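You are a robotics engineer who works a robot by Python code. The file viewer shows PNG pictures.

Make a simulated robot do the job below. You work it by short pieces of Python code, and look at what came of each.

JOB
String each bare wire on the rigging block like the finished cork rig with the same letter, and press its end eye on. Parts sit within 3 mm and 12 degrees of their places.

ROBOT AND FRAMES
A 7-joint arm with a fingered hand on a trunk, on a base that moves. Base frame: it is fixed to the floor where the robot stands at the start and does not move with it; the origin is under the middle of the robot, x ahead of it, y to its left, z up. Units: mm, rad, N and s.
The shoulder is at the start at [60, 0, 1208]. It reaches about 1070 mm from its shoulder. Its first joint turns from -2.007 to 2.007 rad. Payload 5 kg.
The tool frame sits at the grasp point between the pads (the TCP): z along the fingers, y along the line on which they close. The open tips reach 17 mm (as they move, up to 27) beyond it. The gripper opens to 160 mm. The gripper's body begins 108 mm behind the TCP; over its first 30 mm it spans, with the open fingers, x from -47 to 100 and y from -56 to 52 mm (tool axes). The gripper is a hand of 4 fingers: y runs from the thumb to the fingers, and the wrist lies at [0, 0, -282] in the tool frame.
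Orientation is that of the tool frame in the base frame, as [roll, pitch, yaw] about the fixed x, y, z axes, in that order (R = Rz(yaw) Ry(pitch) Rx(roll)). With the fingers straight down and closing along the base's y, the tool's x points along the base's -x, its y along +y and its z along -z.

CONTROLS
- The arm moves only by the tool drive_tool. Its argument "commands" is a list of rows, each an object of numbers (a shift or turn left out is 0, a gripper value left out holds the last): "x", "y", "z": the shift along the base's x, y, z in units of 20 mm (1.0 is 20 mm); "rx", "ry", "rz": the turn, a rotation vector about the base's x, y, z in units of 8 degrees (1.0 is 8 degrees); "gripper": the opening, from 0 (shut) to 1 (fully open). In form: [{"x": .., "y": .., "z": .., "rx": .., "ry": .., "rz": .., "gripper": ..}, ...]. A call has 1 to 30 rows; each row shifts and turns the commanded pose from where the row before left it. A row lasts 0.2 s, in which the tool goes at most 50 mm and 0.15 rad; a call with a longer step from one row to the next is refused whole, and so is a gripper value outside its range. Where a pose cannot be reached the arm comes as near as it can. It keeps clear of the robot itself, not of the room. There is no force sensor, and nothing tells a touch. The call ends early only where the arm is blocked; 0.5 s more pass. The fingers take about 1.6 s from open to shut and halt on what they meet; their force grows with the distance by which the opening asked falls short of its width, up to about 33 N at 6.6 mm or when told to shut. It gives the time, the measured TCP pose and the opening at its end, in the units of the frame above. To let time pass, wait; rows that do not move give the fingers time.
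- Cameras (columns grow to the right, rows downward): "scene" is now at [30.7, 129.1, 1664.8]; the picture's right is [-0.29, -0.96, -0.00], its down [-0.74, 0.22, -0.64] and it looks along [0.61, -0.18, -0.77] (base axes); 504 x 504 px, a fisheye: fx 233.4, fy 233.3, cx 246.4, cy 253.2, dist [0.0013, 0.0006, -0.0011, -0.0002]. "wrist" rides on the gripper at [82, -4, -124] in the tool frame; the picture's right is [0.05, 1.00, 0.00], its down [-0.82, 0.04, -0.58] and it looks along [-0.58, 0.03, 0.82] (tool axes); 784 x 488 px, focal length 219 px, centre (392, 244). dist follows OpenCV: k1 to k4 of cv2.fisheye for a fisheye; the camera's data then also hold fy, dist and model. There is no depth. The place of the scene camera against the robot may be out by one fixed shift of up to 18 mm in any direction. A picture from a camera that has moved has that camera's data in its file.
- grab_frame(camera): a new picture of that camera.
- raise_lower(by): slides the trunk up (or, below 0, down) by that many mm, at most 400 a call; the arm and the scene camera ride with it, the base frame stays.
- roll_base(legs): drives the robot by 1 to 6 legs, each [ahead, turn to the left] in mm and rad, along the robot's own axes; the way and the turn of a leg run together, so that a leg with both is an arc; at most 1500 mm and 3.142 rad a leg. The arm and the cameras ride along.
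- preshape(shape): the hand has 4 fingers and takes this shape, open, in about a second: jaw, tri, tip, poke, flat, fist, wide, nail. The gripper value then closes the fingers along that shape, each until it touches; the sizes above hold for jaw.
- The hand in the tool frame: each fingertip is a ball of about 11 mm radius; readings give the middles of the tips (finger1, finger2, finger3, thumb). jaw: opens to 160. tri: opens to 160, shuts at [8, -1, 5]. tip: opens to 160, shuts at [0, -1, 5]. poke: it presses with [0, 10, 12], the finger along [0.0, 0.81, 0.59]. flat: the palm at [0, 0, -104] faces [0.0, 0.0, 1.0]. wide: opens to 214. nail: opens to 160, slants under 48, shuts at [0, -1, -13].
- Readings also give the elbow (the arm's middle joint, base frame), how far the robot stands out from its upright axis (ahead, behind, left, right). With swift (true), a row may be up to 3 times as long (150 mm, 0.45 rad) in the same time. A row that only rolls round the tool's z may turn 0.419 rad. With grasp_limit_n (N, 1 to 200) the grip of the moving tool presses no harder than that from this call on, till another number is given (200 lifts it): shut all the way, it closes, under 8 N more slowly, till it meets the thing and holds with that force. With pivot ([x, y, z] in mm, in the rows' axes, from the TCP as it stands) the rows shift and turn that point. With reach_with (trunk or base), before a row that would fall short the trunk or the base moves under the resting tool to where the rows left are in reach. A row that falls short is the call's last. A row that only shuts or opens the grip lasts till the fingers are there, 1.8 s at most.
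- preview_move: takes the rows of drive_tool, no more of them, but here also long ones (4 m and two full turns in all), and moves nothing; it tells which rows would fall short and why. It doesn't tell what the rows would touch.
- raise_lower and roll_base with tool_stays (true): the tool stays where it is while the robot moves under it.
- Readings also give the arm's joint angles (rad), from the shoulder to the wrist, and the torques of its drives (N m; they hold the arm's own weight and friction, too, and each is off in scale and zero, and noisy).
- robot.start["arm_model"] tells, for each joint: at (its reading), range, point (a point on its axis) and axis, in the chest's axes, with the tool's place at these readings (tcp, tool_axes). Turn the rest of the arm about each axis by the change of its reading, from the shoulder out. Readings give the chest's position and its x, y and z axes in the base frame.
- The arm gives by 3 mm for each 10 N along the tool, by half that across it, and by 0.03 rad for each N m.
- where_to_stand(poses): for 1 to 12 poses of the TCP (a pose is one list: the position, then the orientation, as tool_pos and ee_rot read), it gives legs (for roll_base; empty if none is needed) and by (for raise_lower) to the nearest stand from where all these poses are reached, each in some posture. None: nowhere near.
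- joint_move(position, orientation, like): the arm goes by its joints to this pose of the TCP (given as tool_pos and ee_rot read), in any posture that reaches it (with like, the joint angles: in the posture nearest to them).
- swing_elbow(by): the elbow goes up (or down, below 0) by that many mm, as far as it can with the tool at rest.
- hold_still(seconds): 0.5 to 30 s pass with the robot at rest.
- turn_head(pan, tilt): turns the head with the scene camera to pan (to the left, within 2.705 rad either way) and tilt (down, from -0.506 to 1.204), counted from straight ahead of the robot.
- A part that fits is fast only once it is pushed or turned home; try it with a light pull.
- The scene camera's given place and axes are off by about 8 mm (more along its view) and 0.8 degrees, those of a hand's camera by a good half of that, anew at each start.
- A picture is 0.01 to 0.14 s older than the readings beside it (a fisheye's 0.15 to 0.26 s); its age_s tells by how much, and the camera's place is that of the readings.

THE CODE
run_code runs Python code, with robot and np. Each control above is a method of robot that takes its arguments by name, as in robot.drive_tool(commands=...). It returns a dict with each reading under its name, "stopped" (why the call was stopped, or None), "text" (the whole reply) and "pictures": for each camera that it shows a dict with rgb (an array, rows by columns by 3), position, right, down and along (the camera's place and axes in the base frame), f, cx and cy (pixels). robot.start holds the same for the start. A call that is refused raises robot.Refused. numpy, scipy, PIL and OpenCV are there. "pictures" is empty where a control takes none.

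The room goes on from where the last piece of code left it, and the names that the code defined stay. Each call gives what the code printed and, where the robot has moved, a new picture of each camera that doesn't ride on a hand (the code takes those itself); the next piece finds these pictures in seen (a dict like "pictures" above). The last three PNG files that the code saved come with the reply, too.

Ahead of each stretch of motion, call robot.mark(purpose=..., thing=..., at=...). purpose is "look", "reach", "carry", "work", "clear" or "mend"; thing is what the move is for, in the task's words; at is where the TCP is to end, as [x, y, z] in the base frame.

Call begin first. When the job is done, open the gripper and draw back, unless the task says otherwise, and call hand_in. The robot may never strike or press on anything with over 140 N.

Request:
begin()

```text
The code runs in /workdir/runs/start0.
time: 0.0
tool_pos: [-23.0, -463.7, 1181.5]
ee_rot: [-3.141, 0.0, 3.14]
finger_gap: 160.2
shape: jaw
fingertips: [[30.1, 90.2, 7.2], [-0.4, 89.5, 7.1], [-30.7, 90.2, 7.2], [-0.4, -92.0, 3.4]]
joint angles: [0.817, 0.272, -1.082, 1.838, -0.14, 1.401, 2.33]
joint torques: [-1.16, -12.69, -3.42, -11.55, -0.04, 0.08, 0.01]
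elbow: [119.3, -111.4, 1575.8]
trunk travel left (down, up): [-817.0, 173.0]
robot x, y, heading: [-1.4, 0.3, 0.004]
stands out: [302.0, 302.0, 345.0, 572.0]
chest position: [0.8, 1.6, 1208.2]
chest axes: [[1.0, 0.0, 0.0], [0.0, 1.0, 0.0001], [0.0, -0.0001, 1.0]]
head pan, tilt: [-0.293, 0.88]
at 0 s; pictures: scene
```

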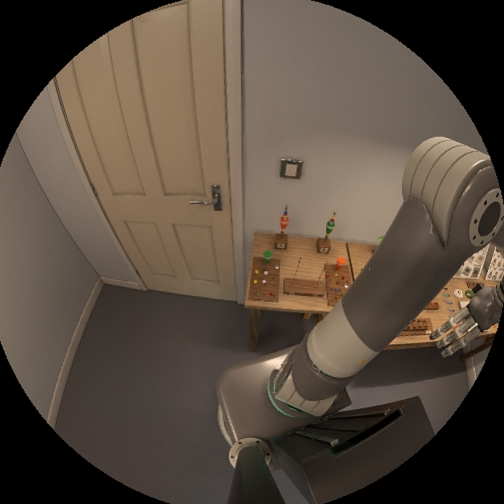

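```python
from PIL import Image
import cv2, json
print(robot.start.keys())
print(robot.start['text'] if 'text' in robot.start else '')
print(robot.start['arm_model'])
p=robot.start['pictures']['scene']
print({k:v for k,v in p.items() if k!='rgb'})
w=robot.grab_frame(camera='wrist')
print(w['text'])
pw=w['pictures']['wrist']
print({k:v for k,v in pw.items() if k!='rgb'})
Image.fromarray(pw['rgb']).resize((1568,976),Image.LANCZOS).save('w.png')
Image.fromarray(p['rgb'][190:370,230:504]).resize((274*5,180*5),Image.LANCZOS).save('s.png')
```

```text
dict_keys(['stopped', 'text', 'time', 'tool_pos', 'ee_rot', 'finger_gap', 'shape', 'fingertips', 'joint angles', 'joint torques', 'elbow', 'trunk travel left (down, up)', 'robot x, y, heading', 'stands out', 'chest position', 'chest axes', 'head pan, tilt', 'pictures', 'arm_model'])
time: 0.0
tool_pos: [-23.0, -463.7, 1181.5]
ee_rot: [-3.141, 0.0, 3.14]
finger_gap: 160.2
shape: jaw
fingertips: [[30.1, 90.2, 7.2], [-0.4, 89.5, 7.1], [-30.7, 90.2, 7.2], [-0.4, -92.0, 3.4]]
joint angles: [0.817, 0.272, -1.082, 1.838, -0.14, 1.401, 2.33]
joint torques: [-1.16, -12.69, -3.42, -11.55, -0.04, 0.08, 0.01]
elbow: [119.3, -111.4, 1575.8]
trunk travel left (down, up): [-817.0, 173.0]
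robot x, y, heading: [-1.4, 0.3, 0.004]
stands out: [302.0, 302.0, 345.0, 572.0]
chest position: [0.8, 1.6, 1208.2]
chest axes: [[1.0, 0.0, 0.0], [0.0, 1.0, 0.0001], [0.0, -0.0001, 1.0]]
head pan, tilt: [-0.293, 0.88]
{'at': [0.81629, 0.27227, -1.08245, 1.83818, -0.13998, 1.40185, 2.33054], 'range': [[-1.95477, 1.95477], [-0.31416, 2.70526], [-2.56563, 2.56563], [0.03491, 2.56563], [-2.86234, 2.86234], [-2.86234, 2.86234], [-3.00197, 3.00197]], 'point': [[60.0, 0.1, -99.9], [60.0, 0.1, 0.1], [81.4, -22.6, 111.9], [118.1, -112.6, 367.7], [75.0, -236.7, 355.8], [-24.2, -463.7, 255.2], [-24.2, -463.7, 185.2]], 'axis': [[0.0, -0.0001, -1.0], [0.7287, 0.6849, -0.0001], [0.1842, -0.1959, 0.9632], [0.9244, -0.2985, -0.2375], [-0.3708, -0.8491, -0.3762], [0.5963, -0.628, -0.5], [0.0001, -0.0001, -1.0]], 'slides': [False, False, False, False, False, False, False], 'tcp': [-24.1, -463.7, -26.5], 'tool_axes': [[-1.0, 0.0002, -0.0001], [0.0002, 1.0, -0.0001], [0.0001, -0.0001, -1.0]]}
{'position': array([  30.7,  129.1, 1664.8]), 'right': array([-2.890e-01, -9.573e-01, -1.000e-04]), 'down': array([-0.7379,  0.2228, -0.637 ]), 'along': array([ 0.6099, -0.184 , -0.7708]), 'f': 233.4, 'cx': 246.4, 'cy': 253.2, 'fy': 233.3, 'dist': array([ 0.0013,  0.0006, -0.0011, -0.0002]), 'model': 'fisheye', 'age_s': 0.236}
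taken
{'position': array([-104.9, -469.3, 1305.5]), 'right': array([-0.0512,  0.9987,  0.001 ]), 'down': array([0.8157, 0.0412, 0.577 ]), 'along': array([ 0.5762,  0.0303, -0.8167]), 'f': 218.7, 'cx': 392.0, 'cy': 244.0, 'age_s': 0.052}
at 0 s; pictures: w.png, s.png
```

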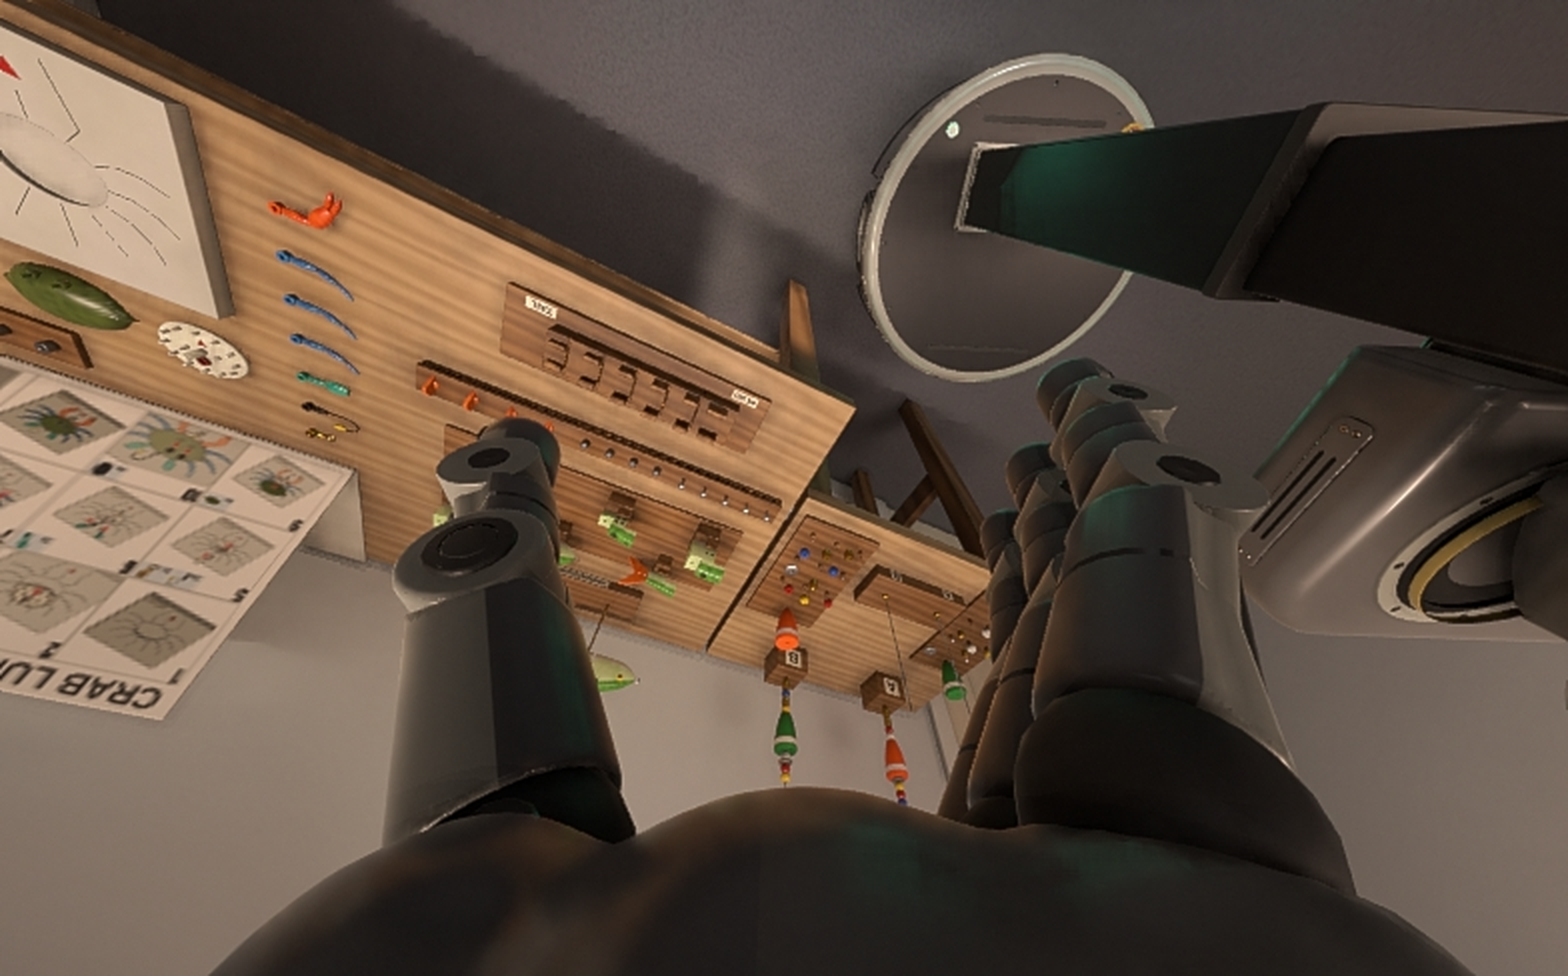

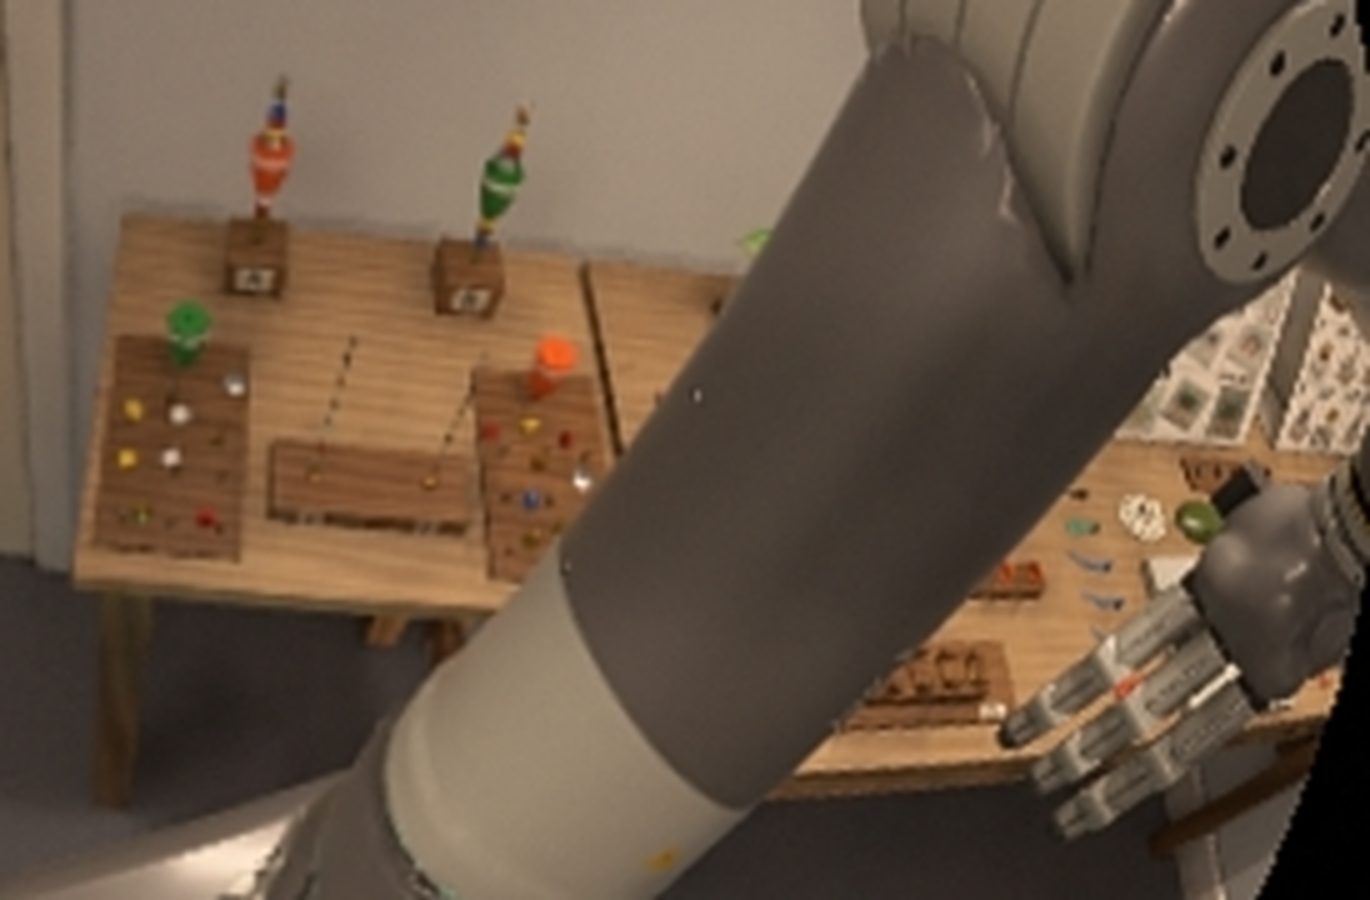

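```python
from scipy.spatial.transform import Rotation as Rot
def ray(p,u,v):
    if p.get('model')=='fisheye':
        K=np.array([[p['f'],0,p['cx']],[0,p['fy'],p['cy']],[0,0,1.]])
        x=(u-p['cx'])/p['f']; y=(v-p['cy'])/p['fy']
        td=np.hypot(x,y); t=td
        k=p['dist']
        for i in range(10):
            t=td/(1+k[0]*t**2+k[1]*t**4+k[2]*t**6+k[3]*t**8)
        d=np.array([np.sin(t)*x/td,np.sin(t)*y/td,np.cos(t)])
    else:
        d=np.array([(u-p['cx'])/p['f'],(v-p['cy'])/p['f'],1.])
    D=d[0]*p['right']+d[1]*p['down']+d[2]*p['along']
    return np.array(p['position']),D/np.linalg.norm(D)
def proj(p,X):
    X=np.array(X,float)-p['position']
    x,y,z=X@p['right'],X@p['down'],X@p['along']
    if p.get('model')=='fisheye':
        r=np.hypot(x,y); t=np.arctan2(r,z);k=p['dist']
        td=t*(1+k[0]*t**2+k[1]*t**4+k[2]*t**6+k[3]*t**8)
        return np.stack([p['cx']+p['f']*td*x/r,p['cy']+p['fy']*td*y/r],-1)
    return np.stack([p['cx']+p['f']*x/z,p['cy']+p['f']*y/z],-1)
def tri(rays):
    A=np.zeros((3,3));b=np.zeros(3)
    for o,d in rays:
        M=np.eye(3)-np.outer(d,d);A+=M;b+=M@o
    X=np.linalg.solve(A,b)
    return X,[round(float(np.linalg.norm(np.cross(X-o,d))),1) for o,d in rays]
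def onz(p,u,v,z):
    o,d=ray(p,u,v); return o+d*(z-o[2])/d[2]
np.set_printoptions(precision=1,suppress=True)
S0=p;W0=pw
def s(u,v): return ray(S0,230+(u+.5)/5-.5,190+(v+.5)/5-.5)
def ww(u,v): return ray(W0,(u+.5)/2-.5,(v+.5)/2-.5)
for n,a,b in [('orange cork top',(556,353),(787,641)),('green cork',(189,318),(953,692)),('A label',(254,279),(891,687)),('B label',(469,299),(794,659)),('wireR base',(430,483),(885,597)),('wireL base',(314,476),(937,615)),('blue',(532,499),(833,571)),('tail',(993,711),(541,306))]:
    print(n,tri([s(*a),ww(*b)]))
Image.fromarray(pw['rgb'][230:420,350:520]).rotate(180).resize((170*7,190*7),Image.LANCZOS).save('w.png')
```

```text
orange cork top (array([ 477.2, -437.8,  894. ]), [4.7, 4.7])
green cork (array([ 613.1, -139.6,  889.5]), [4.4, 4.4])
A label (array([ 671.5, -229.2,  848.5]), [4.1, 4.1])
B label (array([ 587.1, -418.8,  851.1]), [4.0, 4.0])
wireR base (array([ 416.2, -288. ,  851.4]), [3.1, 3.1])
wireL base (array([ 454.5, -196.5,  851. ]), [2.7, 2.7])
blue (array([ 375.8, -373.1,  840.8]), [4.1, 4.1])
tail (array([  11.6, -706.7,  844.9]), [1.6, 1.6])
at 0 s; pictures: w.png
```

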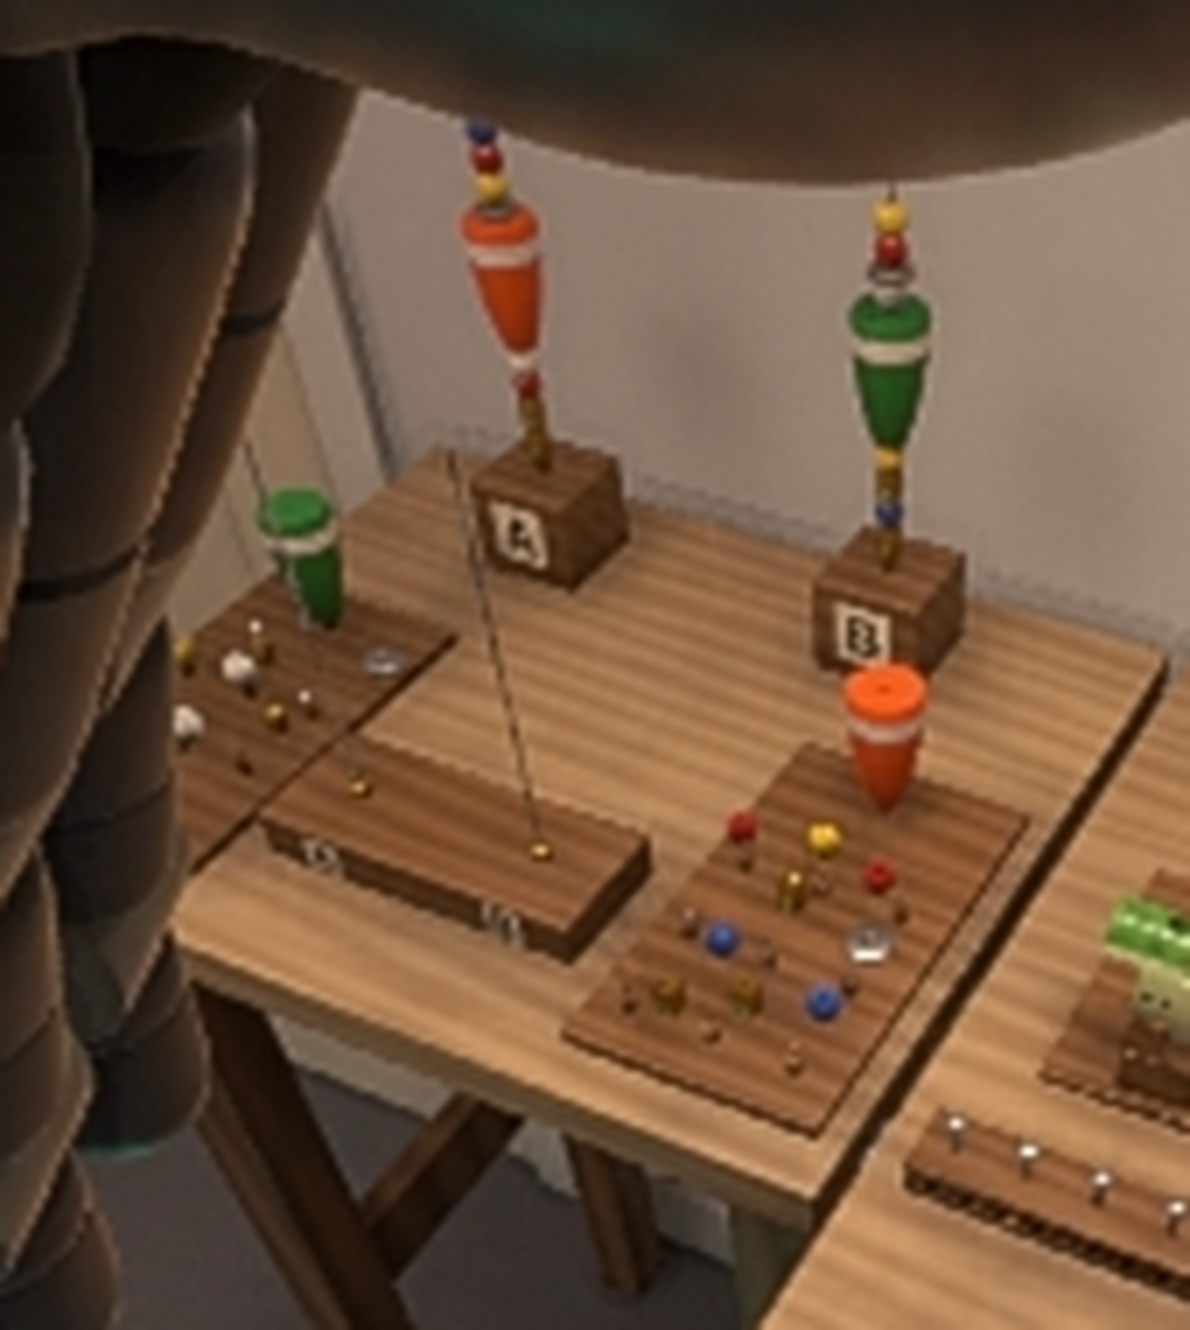

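```python
def wz(u,v): return ray(W0,520-(u+.5)/7-.5,420-(v+.5)/7-.5)
print('wireR top',tri([s(484,355),wz(450,452)]))
print('wireL top',tri([s(352,338),wz(245,445)]))
print('B yellow top',tri([s(517,137),wz(890,215)]))
print('A blue',tri([s(279,108),wz(482,131)]))
print('corner',tri([s(124,215),wz(445,450)]), tri([s(583,262),wz(1165,655)]))
TH=np.radians(-23.5)
U=np.array([np.cos(TH),np.sin(TH),0]);V=np.array([-np.sin(TH),np.cos(TH),0]);Z=np.array([0,0,1.])
def B(u,v,z): return u*U+v*V+z*Z
def toB(X): X=np.array(X); return np.array([X@U,X@V,X[2]])
for X in [(477.2,-437.8,894),(613.1,-139.6,889.5),(671.5,-229.2,848.5),(587.1,-418.8,851.1),(416.2,-288,851.4),(454.5,-196.5,851),(375.8,-373.1,840.8)]: print(toB(X))
R0=np.array([[-1,0,0],[0,1,0],[0,0,-1.]])
def Rt(yaw=0,tilt=0):
    # yaw relative to bench (deg), tilt: fingers pitched forward (deg)
    return Rot.from_euler('z',TH+np.radians(yaw)).as_matrix()@Rot.from_euler('y',-np.radians(tilt)).as_matrix()@R0
last=robot.start
def cur(): return np.array(last['tool_pos'],float),Rot.from_euler('xyz',last['ee_rot']).as_matrix()
def mkrows(p0,Ra,p1,Rb,step=40,rstep=0.13,g=None,n=None):
    d=np.array(p1)-p0; rv=Rot.from_matrix(Rb@Ra.T).as_rotvec()
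    if n is None: n=int(max(1,np.ceil(np.linalg.norm(d)/step),np.ceil(np.linalg.norm(rv)/rstep)))
    rows=[]
    for i in range(n):
        r=dict(zip('xyz',map(float,d/n/20))); r.update(dict(zip(['rx','ry','rz'],map(float,np.degrees(rv)/n/8))))
        if g is not None: r['gripper']=float(g)
        rows.append(r)
    return rows
p0,Ra=cur()
rows=mkrows(p0,Ra,B(400,-120,1120),Rt(0,0))
print(robot.preview_move(commands=rows)['text'])
```

```text
wireR top (array([ 418.8, -288. , 1025.5]), [1.5, 1.5])
wireL top (array([ 463.2, -200.4, 1010.6]), [10.2, 10.2])
B yellow top (array([ 614.9, -433.9, 1029.2]), [4.6, 4.6])
A blue (array([ 701.6, -243.1, 1027.7]), [6.2, 6.2])
corner (array([ 816.1, -148.8,  816. ]), [4.4, 4.4]) (array([ 608. , -578. ,  830.6]), [6.0, 6.0])
[ 612.2 -211.2  894. ]
[617.9 116.5 889.5]
[707.2  57.6 848.5]
[ 705.4 -150.   851.1]
[496.5 -98.2 851.4]
[495.2   1.  851. ]
[ 493.4 -192.3  840.8]
every row is in reach
fingertips at the last pose, as now bent (base frame): [[326.0, -175.0, 1113.0], [354.0, -187.0, 1113.0], [381.0, -199.0, 1113.0], [281.0, -354.0, 1116.0]]
at 0 s; pictures: scene
```

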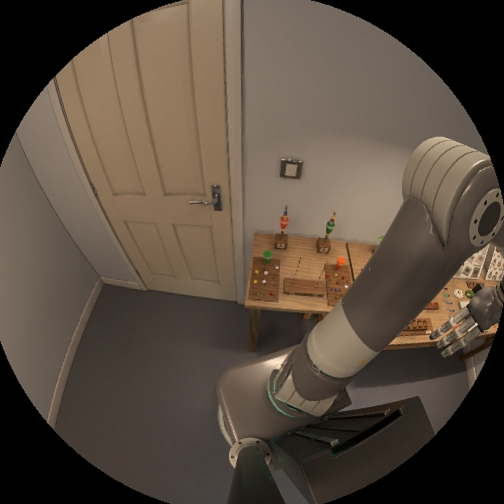

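```python
import pickle
LOG=[]   # all wrist pictures with readings
def snap(name=None):
    r=robot.grab_frame(camera='wrist'); pw=r['pictures']['wrist']
    pw=dict(pw); pw['tcp']=np.array(last['tool_pos'],float); pw['rot']=np.array(last['ee_rot'],float); pw['gap']=last['finger_gap']; pw['tips']=np.array(last['fingertips']); pw['name']=name
    LOG.append(pw); return pw
LOG.append(dict(W0,tcp=np.array(robot.start['tool_pos']),rot=np.array(robot.start['ee_rot']),name='start'))
def show(pw,fn='w.png',box=None,k=2):
    im=pw['rgb']
    if box is not None: im=im[box[1]:box[3],box[0]:box[2]]
    Image.fromarray(im).resize((im.shape[1]*k,im.shape[0]*k),Image.LANCZOS).save(fn)
def drive(rows,**kw):
    global last
    last=robot.drive_tool(commands=rows,**kw)
    if last['stopped']: print('STOPPED',last['stopped'])
    return last
robot.mark(purpose='look',thing='rigging block and trays',at=list(map(float,B(400,-70,980))))
last=robot.preshape(shape='tip')
print(last['text'])
p0,Ra=cur()
rows=mkrows(p0,Ra,B(400,-70,980),Rt(0,30),g=1.0)
print(robot.preview_move(commands=rows)['text'])
pw=snap('tip'); show(pw)
```

```text
time: 0.9
tool_pos: [-23.0, -463.7, 1181.5]
ee_rot: [-3.141, 0.0, 3.14]
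finger_gap: 160.2
shape: tip
fingertips: [[29.2, 124.6, -13.4], [-0.4, 89.5, 7.1], [-29.1, 123.2, -13.8], [-0.3, -92.9, 4.3]]
joint angles: [0.817, 0.272, -1.082, 1.838, -0.14, 1.401, 2.33]
joint torques: [-1.0, -12.18, -3.4, -11.88, -0.09, 0.14, -0.03]
elbow: [119.3, -111.4, 1575.8]
trunk travel left (down, up): [-817.0, 173.0]
robot x, y, heading: [-1.4, 0.3, 0.004]
stands out: [302.0, 302.0, 345.0, 572.0]
chest position: [0.8, 1.6, 1208.2]
chest axes: [[1.0, 0.0, 0.0], [0.0, 1.0, 0.0001], [0.0, -0.0001, 1.0]]
head pan, tilt: [-0.293, 0.88]
would fall short: row 9, 10, 11, 12 (row 9: joint 4, 7 at its end (1 is at the shoulder); short by 40.0 mm and 0.052 rad; the last pose is in reach with the trunk moved by -200.0 mm; with reach_with the robot looks for a place from which the rows are in reach)
fingertips at the last pose, as now bent (base frame): [[357.0, -97.0, 977.0], [377.0, -143.0, 974.0], [405.0, -117.0, 1007.0], [303.0, -310.0, 977.0]]
at 1 s; pictures: scene, w.png
```

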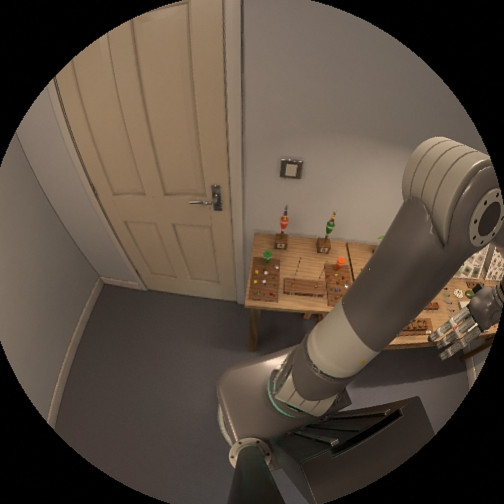

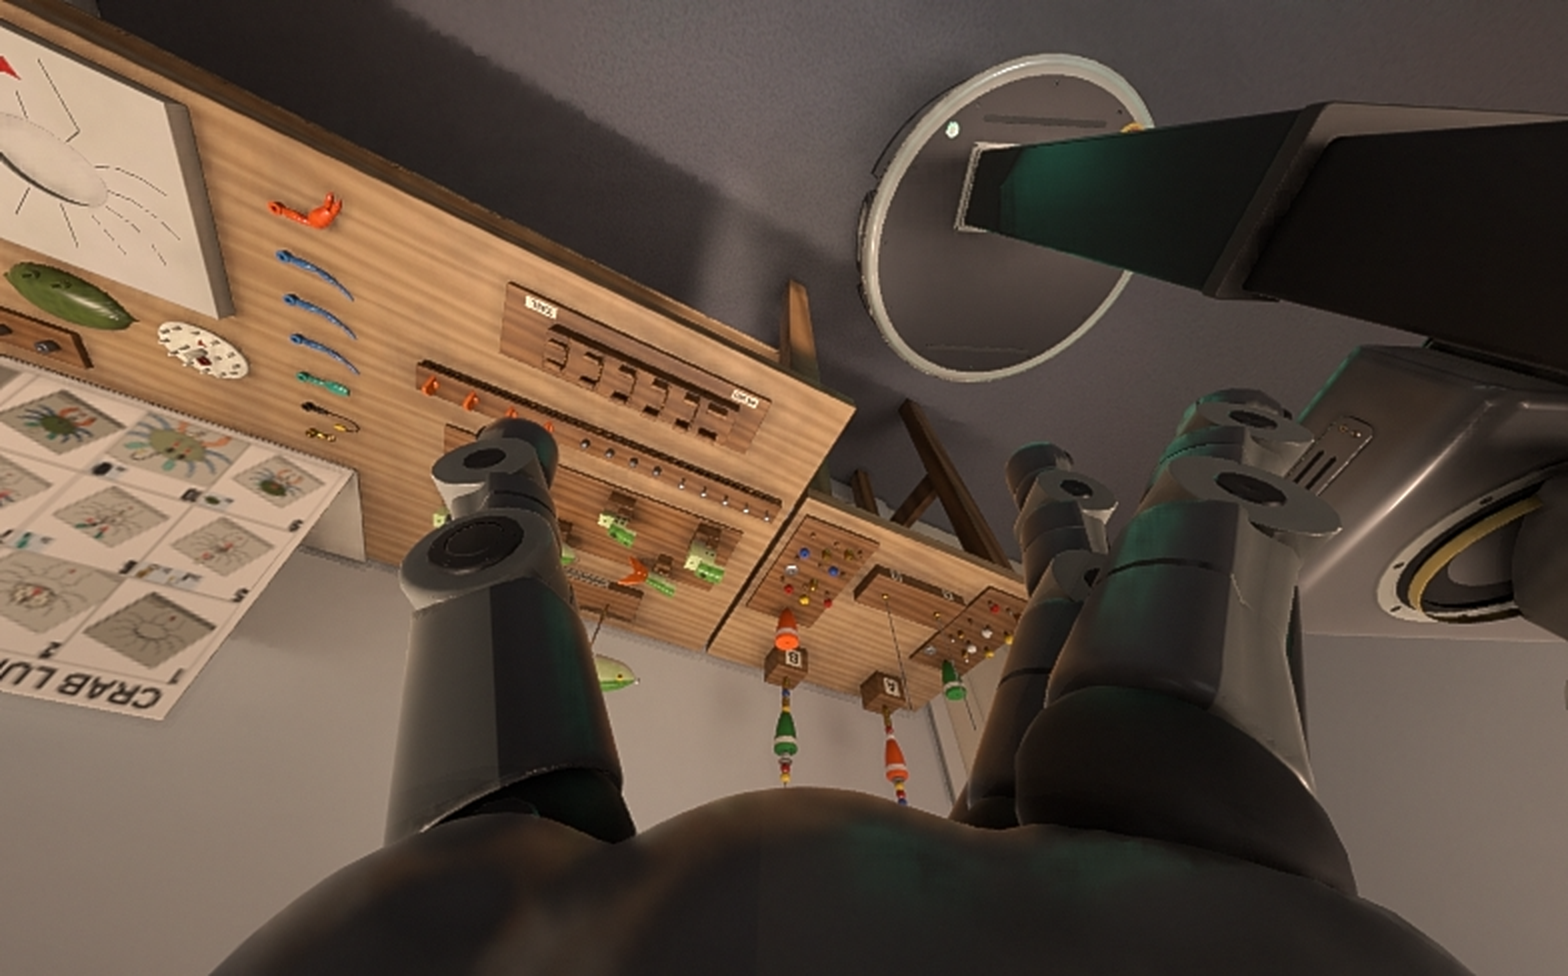

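```python
def prev(seq):
    p,R=cur(); rows=[]
    for q,Rq in seq:
        rows+=mkrows(p,R,q,Rq,n=1); p,R=np.array(q,float),Rq
    t=robot.preview_move(commands=rows)['text']
    return t.split('\n')[0]
for pose in [(400,-70,930,20,15),(400,-70,930,30,10),(400,-100,930,30,10),(410,-100,940,25,10),(400,-120,930,35,15)]:
    print(pose,prev([(B(*pose[:3]),Rt(*pose[3:]))]))
for pose in [(660,-45,1050,0,35),(660,-45,1050,15,35),(660,-45,1050,25,35)]:
    print(pose,prev([(B(*pose[:3]),Rt(*pose[3:]))]))
for yaw in (45,90,135):
  for pt in [(430,-150,850),(430,-250,850),(620,-210,890),(496,-98,1100),(496,0,1100),(430,60,850),(430,160,850),(618,116,890)]:
    print(yaw,pt,prev([(B(450,-150,1100),Rt(yaw,0)),(B(*pt),Rt(yaw,0))]))
```

```text
(400, -70, 930, 20, 15) every row is in reach
(400, -70, 930, 30, 10) every row is in reach
(400, -100, 930, 30, 10) every row is in reach
(410, -100, 940, 25, 10) every row is in reach
(400, -120, 930, 35, 15) every row is in reach
(660, -45, 1050, 0, 35) every row is in reach
(660, -45, 1050, 15, 35) every row is in reach
(660, -45, 1050, 25, 35) every row is in reach
45 (430, -150, 850) every row is in reach
45 (430, -250, 850) every row is in reach
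45 (620, -210, 890) every row is in reach
45 (496, -98, 1100) every row is in reach
45 (496, 0, 1100) every row is in reach
45 (430, 60, 850) every row is in reach
45 (430, 160, 850) every row is in reach
45 (618, 116, 890) every row is in reach
90 (430, -150, 850) every row is in reach
90 (430, -250, 850) every row is in reach
90 (620, -210, 890) every row is in reach
90 (496, -98, 1100) every row is in reach
90 (496, 0, 1100) every row is in reach
90 (430, 60, 850) every row is in reach
90 (430, 160, 850) every row is in reach
90 (618, 116, 890) every row is in reach
135 (430, -150, 850) every row is in reach
135 (430, -250, 850) every row is in reach
135 (620, -210, 890) every row is in reach
135 (496, -98, 1100) every row is in reach
135 (496, 0, 1100) every row is in reach
135 (430, 60, 850) every row is in reach
135 (430, 160, 850) every row is in reach
135 (618, 116, 890) every row is in reach
at 1 s; pictures: scene
```

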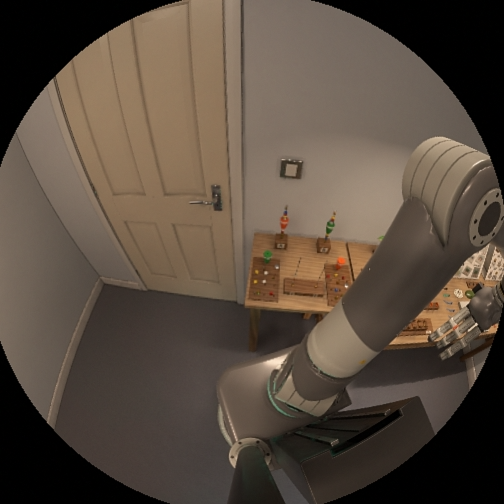

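```python
def smooth_rows(way,vmax=38,wmax=0.13,g=None,ease=True):
    # way: list of (pos,R) from the present pose on; corners are passed in one flow
    p,R=cur(); P=[p];Rs=[R]
    for q,Rq in way: P.append(np.array(q,float));Rs.append(Rq)
    L=[max(np.linalg.norm(P[i+1]-P[i])/vmax,np.linalg.norm(Rot.from_matrix(Rs[i+1]@Rs[i].T).as_rotvec())/wmax,1e-6) for i in range(len(P)-1)]
    S=np.r_[0,np.cumsum(L)]
    n=int(np.ceil(S[-1]+ (1 if ease and S[-1]>2 else 0)))
    w=np.ones(n)
    if ease and n>=3: w[0]=w[-1]=0.5
    t=np.r_[0,np.cumsum(w)]/w.sum()*S[-1]
    poses=[]
    for tt in t:
        i=min(np.searchsorted(S,tt,side='right')-1,len(L)-1); a=(tt-S[i])/L[i]
        poses.append((P[i]+(P[i+1]-P[i])*a,Rot.from_rotvec(Rot.from_matrix(Rs[i+1]@Rs[i].T).as_rotvec()*a).as_matrix()@Rs[i]))
    rows=[]
    for a,b in zip(poses[:-1],poses[1:]): rows+=mkrows(a[0],a[1],b[0],b[1],n=1,g=g)
    return rows
def status():
    p,R=cur(); print('tcpB',toB(p),'rot',last['ee_rot'],'gap',last['finger_gap'],'q',last['joint angles'],'t',last['time'])
robot.mark(purpose='look',thing='rigging block and trays',at=list(map(float,B(400,-80,930))))
rows=smooth_rows([(B(400,-80,930),Rt(15,15))])
t=robot.preview_move(commands=rows)['text'];print(t)
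if t.startswith('every'):
    drive(rows); status(); print(last['pictures'].keys())
    pw=snap('L1'); Image.fromarray(pw['rgb']).rotate(180).resize((1568,976),Image.LANCZOS).save('w.png')
```

```text
every row is in reach
fingertips at the last pose, as now bent (base frame): [[320.0, -105.0, 936.0], [349.0, -144.0, 923.0], [378.0, -114.0, 951.0], [322.0, -325.0, 926.0]]
tcpB [399.1 -79.2 927.1] rot [-3.141, 0.258, 2.992] gap 160.2 q [0.365, 0.335, -0.48, 2.559, 1.258, 0.367, 2.656] t 4.6
dict_keys([])
at 5 s; pictures: scene, w.png
```

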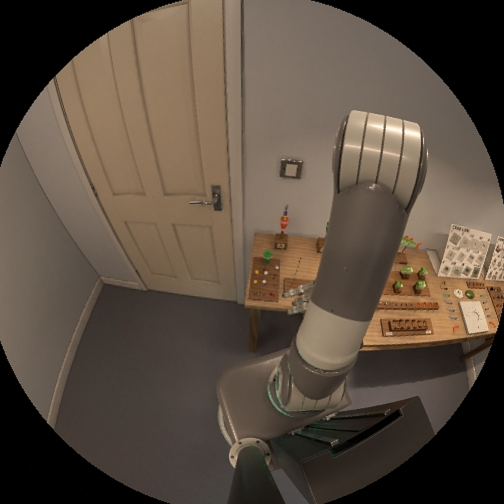

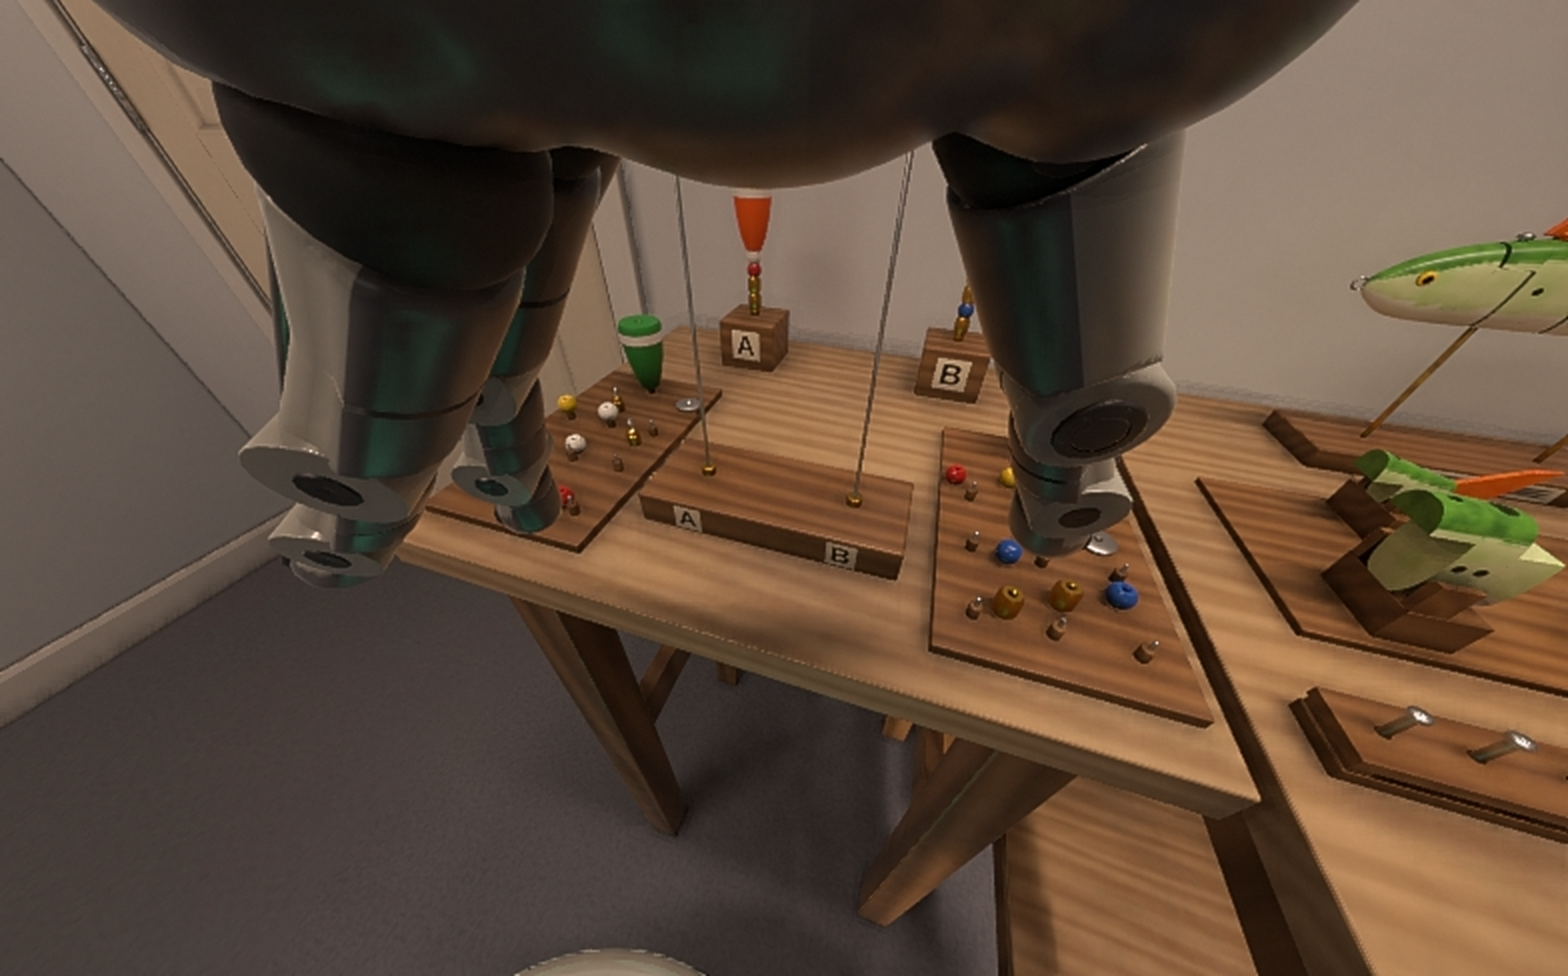

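```python
def crop(pw,box,k=8,fn='c.png',flip=True,marks=None):
    # box in the coordinates of the picture turned by 180 deg (if flip)
    im=pw['rgb'][::-1,::-1] if flip else pw['rgb']
    im=im[box[1]:box[3],box[0]:box[2]]
    out=cv2.resize(np.ascontiguousarray(im),None,fx=k,fy=k,interpolation=cv2.INTER_CUBIC)
    if fn: Image.fromarray(out).save(fn)
    return out
L1=LOG[-1]
crop(L1,(250,80,410,270),7,'a.png');crop(L1,(450,130,610,345),6,'b.png')
```

```text
at 5 s; pictures: a.png, b.png
```

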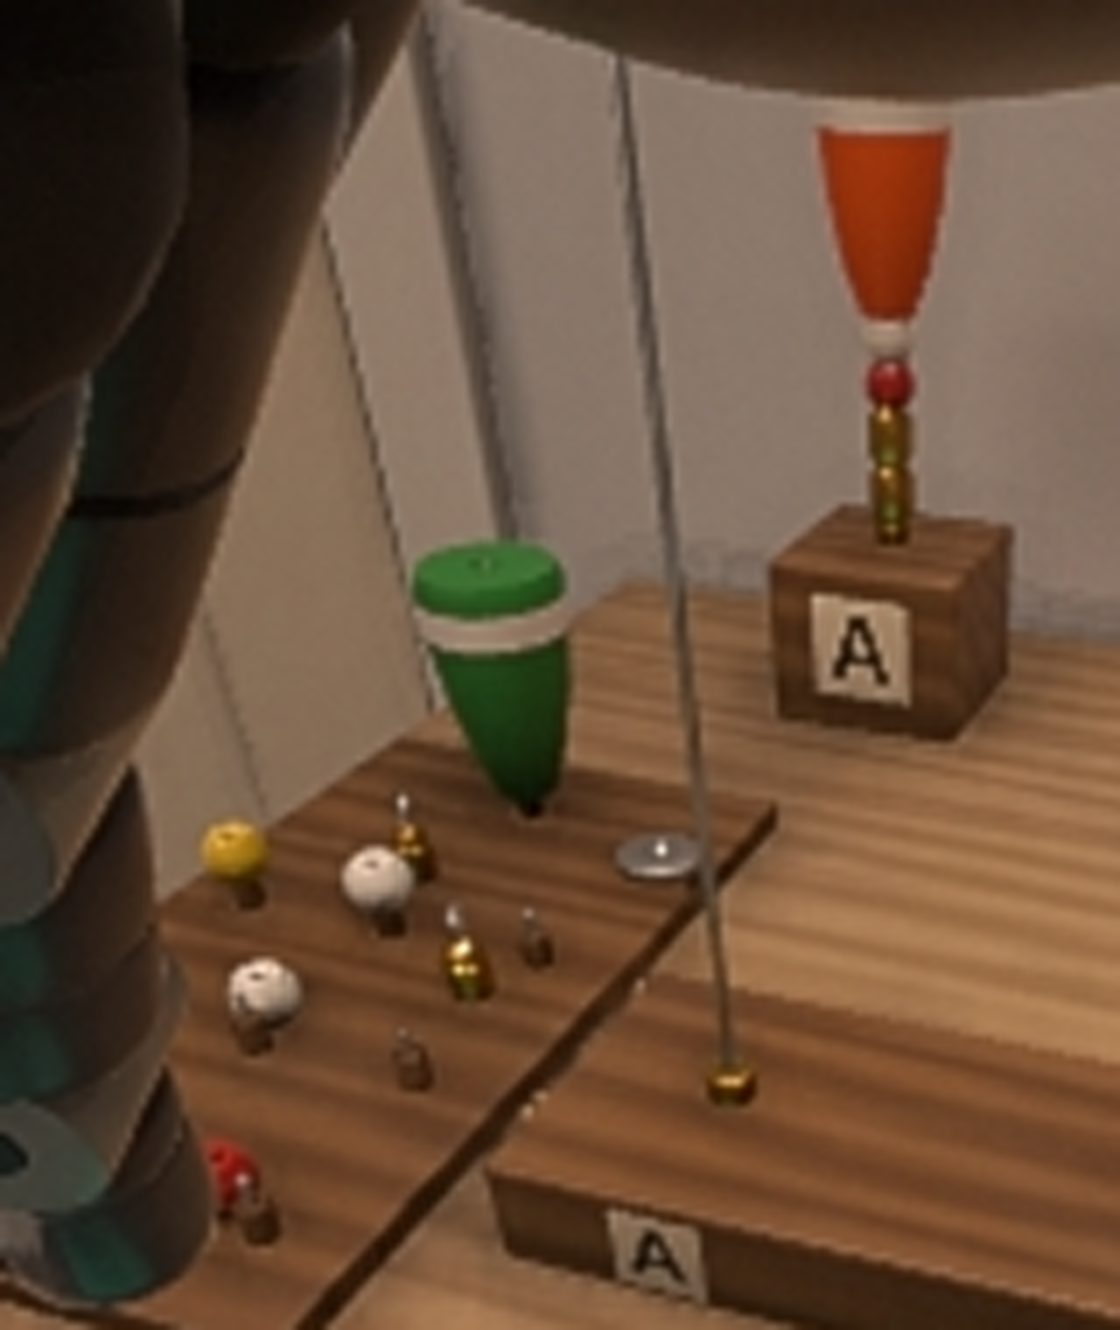

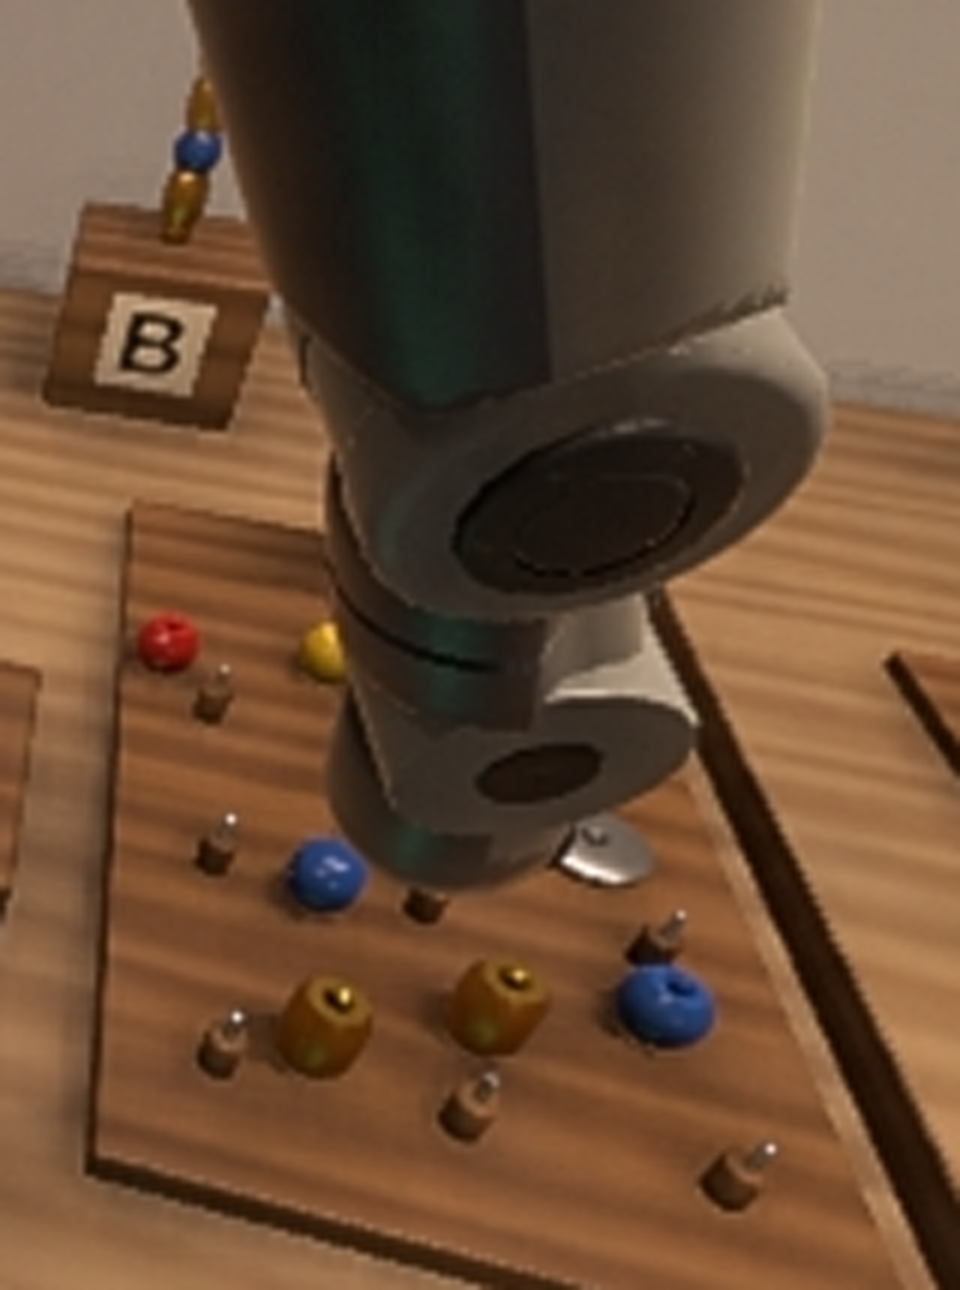

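```python
def camT(pw):
    R=Rot.from_euler('xyz',pw['rot']).as_matrix()
    return R.T@(pw['position']-pw['tcp']), R.T@np.stack([pw['right'],pw['down'],pw['along']],1)
np.set_printoptions(precision=4,suppress=True)
for q in LOG: print(camT(q))
np.set_printoptions(precision=1,suppress=True)
ct,cR=camT(L1)
def vcam(p,R):
    M=R@cR
    return dict(position=p+R@ct,right=M[:,0],down=M[:,1],along=M[:,2],f=218.7,cx=392.,cy=244.)
def fl(u,v): return 783-u,487-v
def zr(pw,box,k,u,v): return ray(pw,*fl(box[0]+(u+.5)/k-.5,box[1]+(v+.5)/k-.5))
X,e=tri([zr(L1,(250,80),7,890,540),wz(541,466)]);print('A base',toB(X),e)
X,e=tri([zr(L1,(450,130),6,175,238),wz(887,565)]);print('B base',toB(X),e)
X,e=tri([zr(L1,(250,80),7,731,1082),wz(359,786)]);print('wire A base',toB(X),e)
X,e=tri([zr(L1,(0,0),2,854,499),wz(541,851)]);print('wire B base',toB(X),e)
c=vcam(B(650,85,1045),Rt(12,35)); print(toB(c['position']))
im=np.ascontiguousarray(L1['rgb'].copy())
for (u,v,z0,z1) in [(735,58,875,1075),(735,-150,875,1075),(495,1,850,1025),(496,-98,850,1025)]:
    a=proj(c,B(u,v,z0));b=proj(c,B(u,v,z1)); cv2.line(im,tuple(map(int,a)),tuple(map(int,b)),(0,255,255),1)
Image.fromarray(im).rotate(180).save('a.png')
print(prev([(B(430,-40,1075),Rt(14,20)),(B(650,85,1045),Rt(12,35))]))
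```

```text
(array([  81.891 ,   -5.8039, -123.9966]), array([[ 0.0528, -0.8156, -0.5762],
       [ 0.9986,  0.0422,  0.0317],
       [-0.0016, -0.577 ,  0.8167]]))
(array([  81.891 ,   -5.8039, -123.9966]), array([[ 0.0527, -0.8156, -0.5763],
       [ 0.9986,  0.0421,  0.0317],
       [-0.0017, -0.577 ,  0.8167]]))
(array([  80.3084,   -5.1984, -123.4742]), array([[ 0.0512, -0.8149, -0.5773],
       [ 0.9987,  0.0423,  0.029 ],
       [ 0.0007, -0.578 ,  0.816 ]]))
A base [729.9  56.  870.9] [0.2, 0.2]
B base [ 733.6 -149.1  868.8] [1.2, 1.2]
wire A base [488.8  -4.1 855.9] [1.4, 1.4]
wire B base [496.7 -96.  848.6] [2.4, 2.4]
[ 517.5   51.5 1100.1]
every row is in reach
at 5 s; pictures: scene, a.png
```

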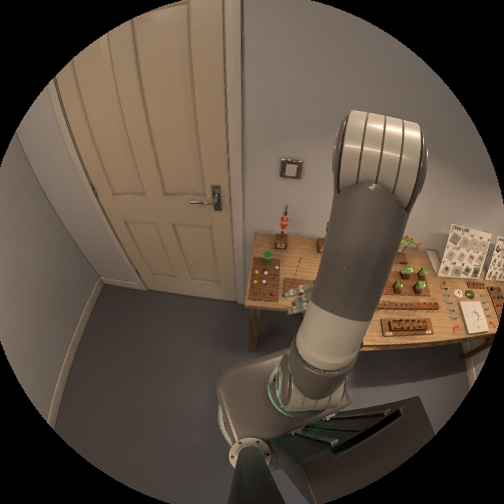

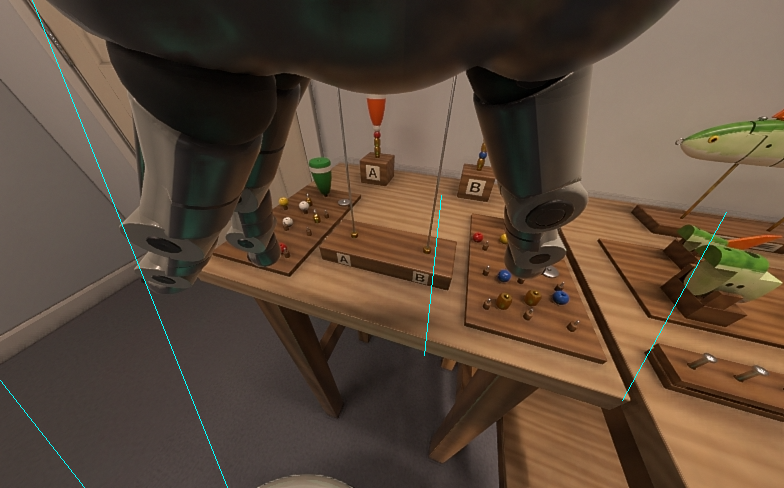

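```python
robot.mark(purpose='look',thing='finished cork rigs A and B',at=list(map(float,B(650,85,1050))))
rows=smooth_rows([(B(400,-55,1060),Rt(14,19)),(B(450,-20,1090),Rt(14,23)),(B(650,85,1050),Rt(12,35))])
t=robot.preview_move(commands=rows)['text'];print(t)
if t.startswith('every'):
    drive(rows); status()
    L2=snap('L2'); crop(L2,(0,0,784,488),2,'w.png')
    np.set_printoptions(precision=4,suppress=True);print(camT(L2));np.set_printoptions(precision=1,suppress=True)
```

```text
would fall short: row 2 (row 2: joint 4 at its end (1 is at the shoulder); short by 24.0 mm and 0.017 rad; another posture of the arm reaches the last pose; with reach_with the robot looks for a place from which the rows are in reach)
fingertips at the last pose, as now bent (base frame): [[623.0, -56.0, 1046.0], [651.0, -95.0, 1048.0], [671.0, -65.0, 1081.0], [614.0, -274.0, 1050.0]]
at 5 s; pictures: scene
```

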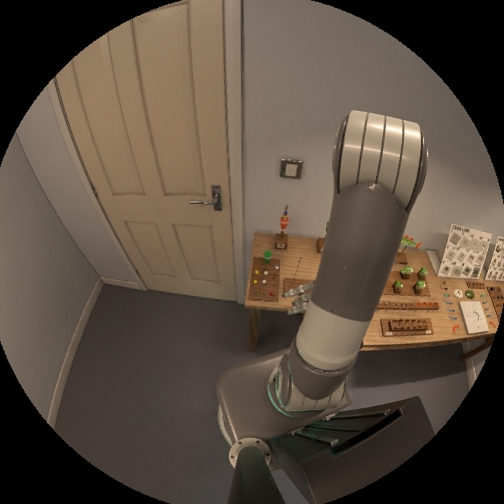

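```python
rows=smooth_rows([(B(402,-70,1000),Rt(14,11)),(B(408,-55,1060),Rt(14,11)),(B(460,-20,1090),Rt(14,17)),(B(650,85,1050),Rt(12,35))])
t=robot.preview_move(commands=rows)['text'];print(t)
if t.startswith('every'):
    drive(rows); status()
    L2=snap('L2'); crop(L2,(0,0,784,488),2,'w.png')
    np.set_printoptions(precision=4,suppress=True);print(camT(L2));np.set_printoptions(precision=1,suppress=True)
```

```text
every row is in reach
fingertips at the last pose, as now bent (base frame): [[623.0, -55.0, 1046.0], [651.0, -95.0, 1048.0], [671.0, -65.0, 1081.0], [614.0, -274.0, 1050.0]]
tcpB [ 649.9   83.2 1052.7] rot [-3.14, 0.61, 2.946] gap 160.2 q [-0.761, 1.122, -1.531, 2.142, 1.464, 1.292, 2.995] t 8.7
(array([  80.7995,   -2.8138, -124.7899]), array([[ 0.0512, -0.8148, -0.5774],
       [ 0.9986,  0.0432,  0.0276],
       [ 0.0025, -0.5782,  0.8159]]))
at 9 s; pictures: scene, w.png
```

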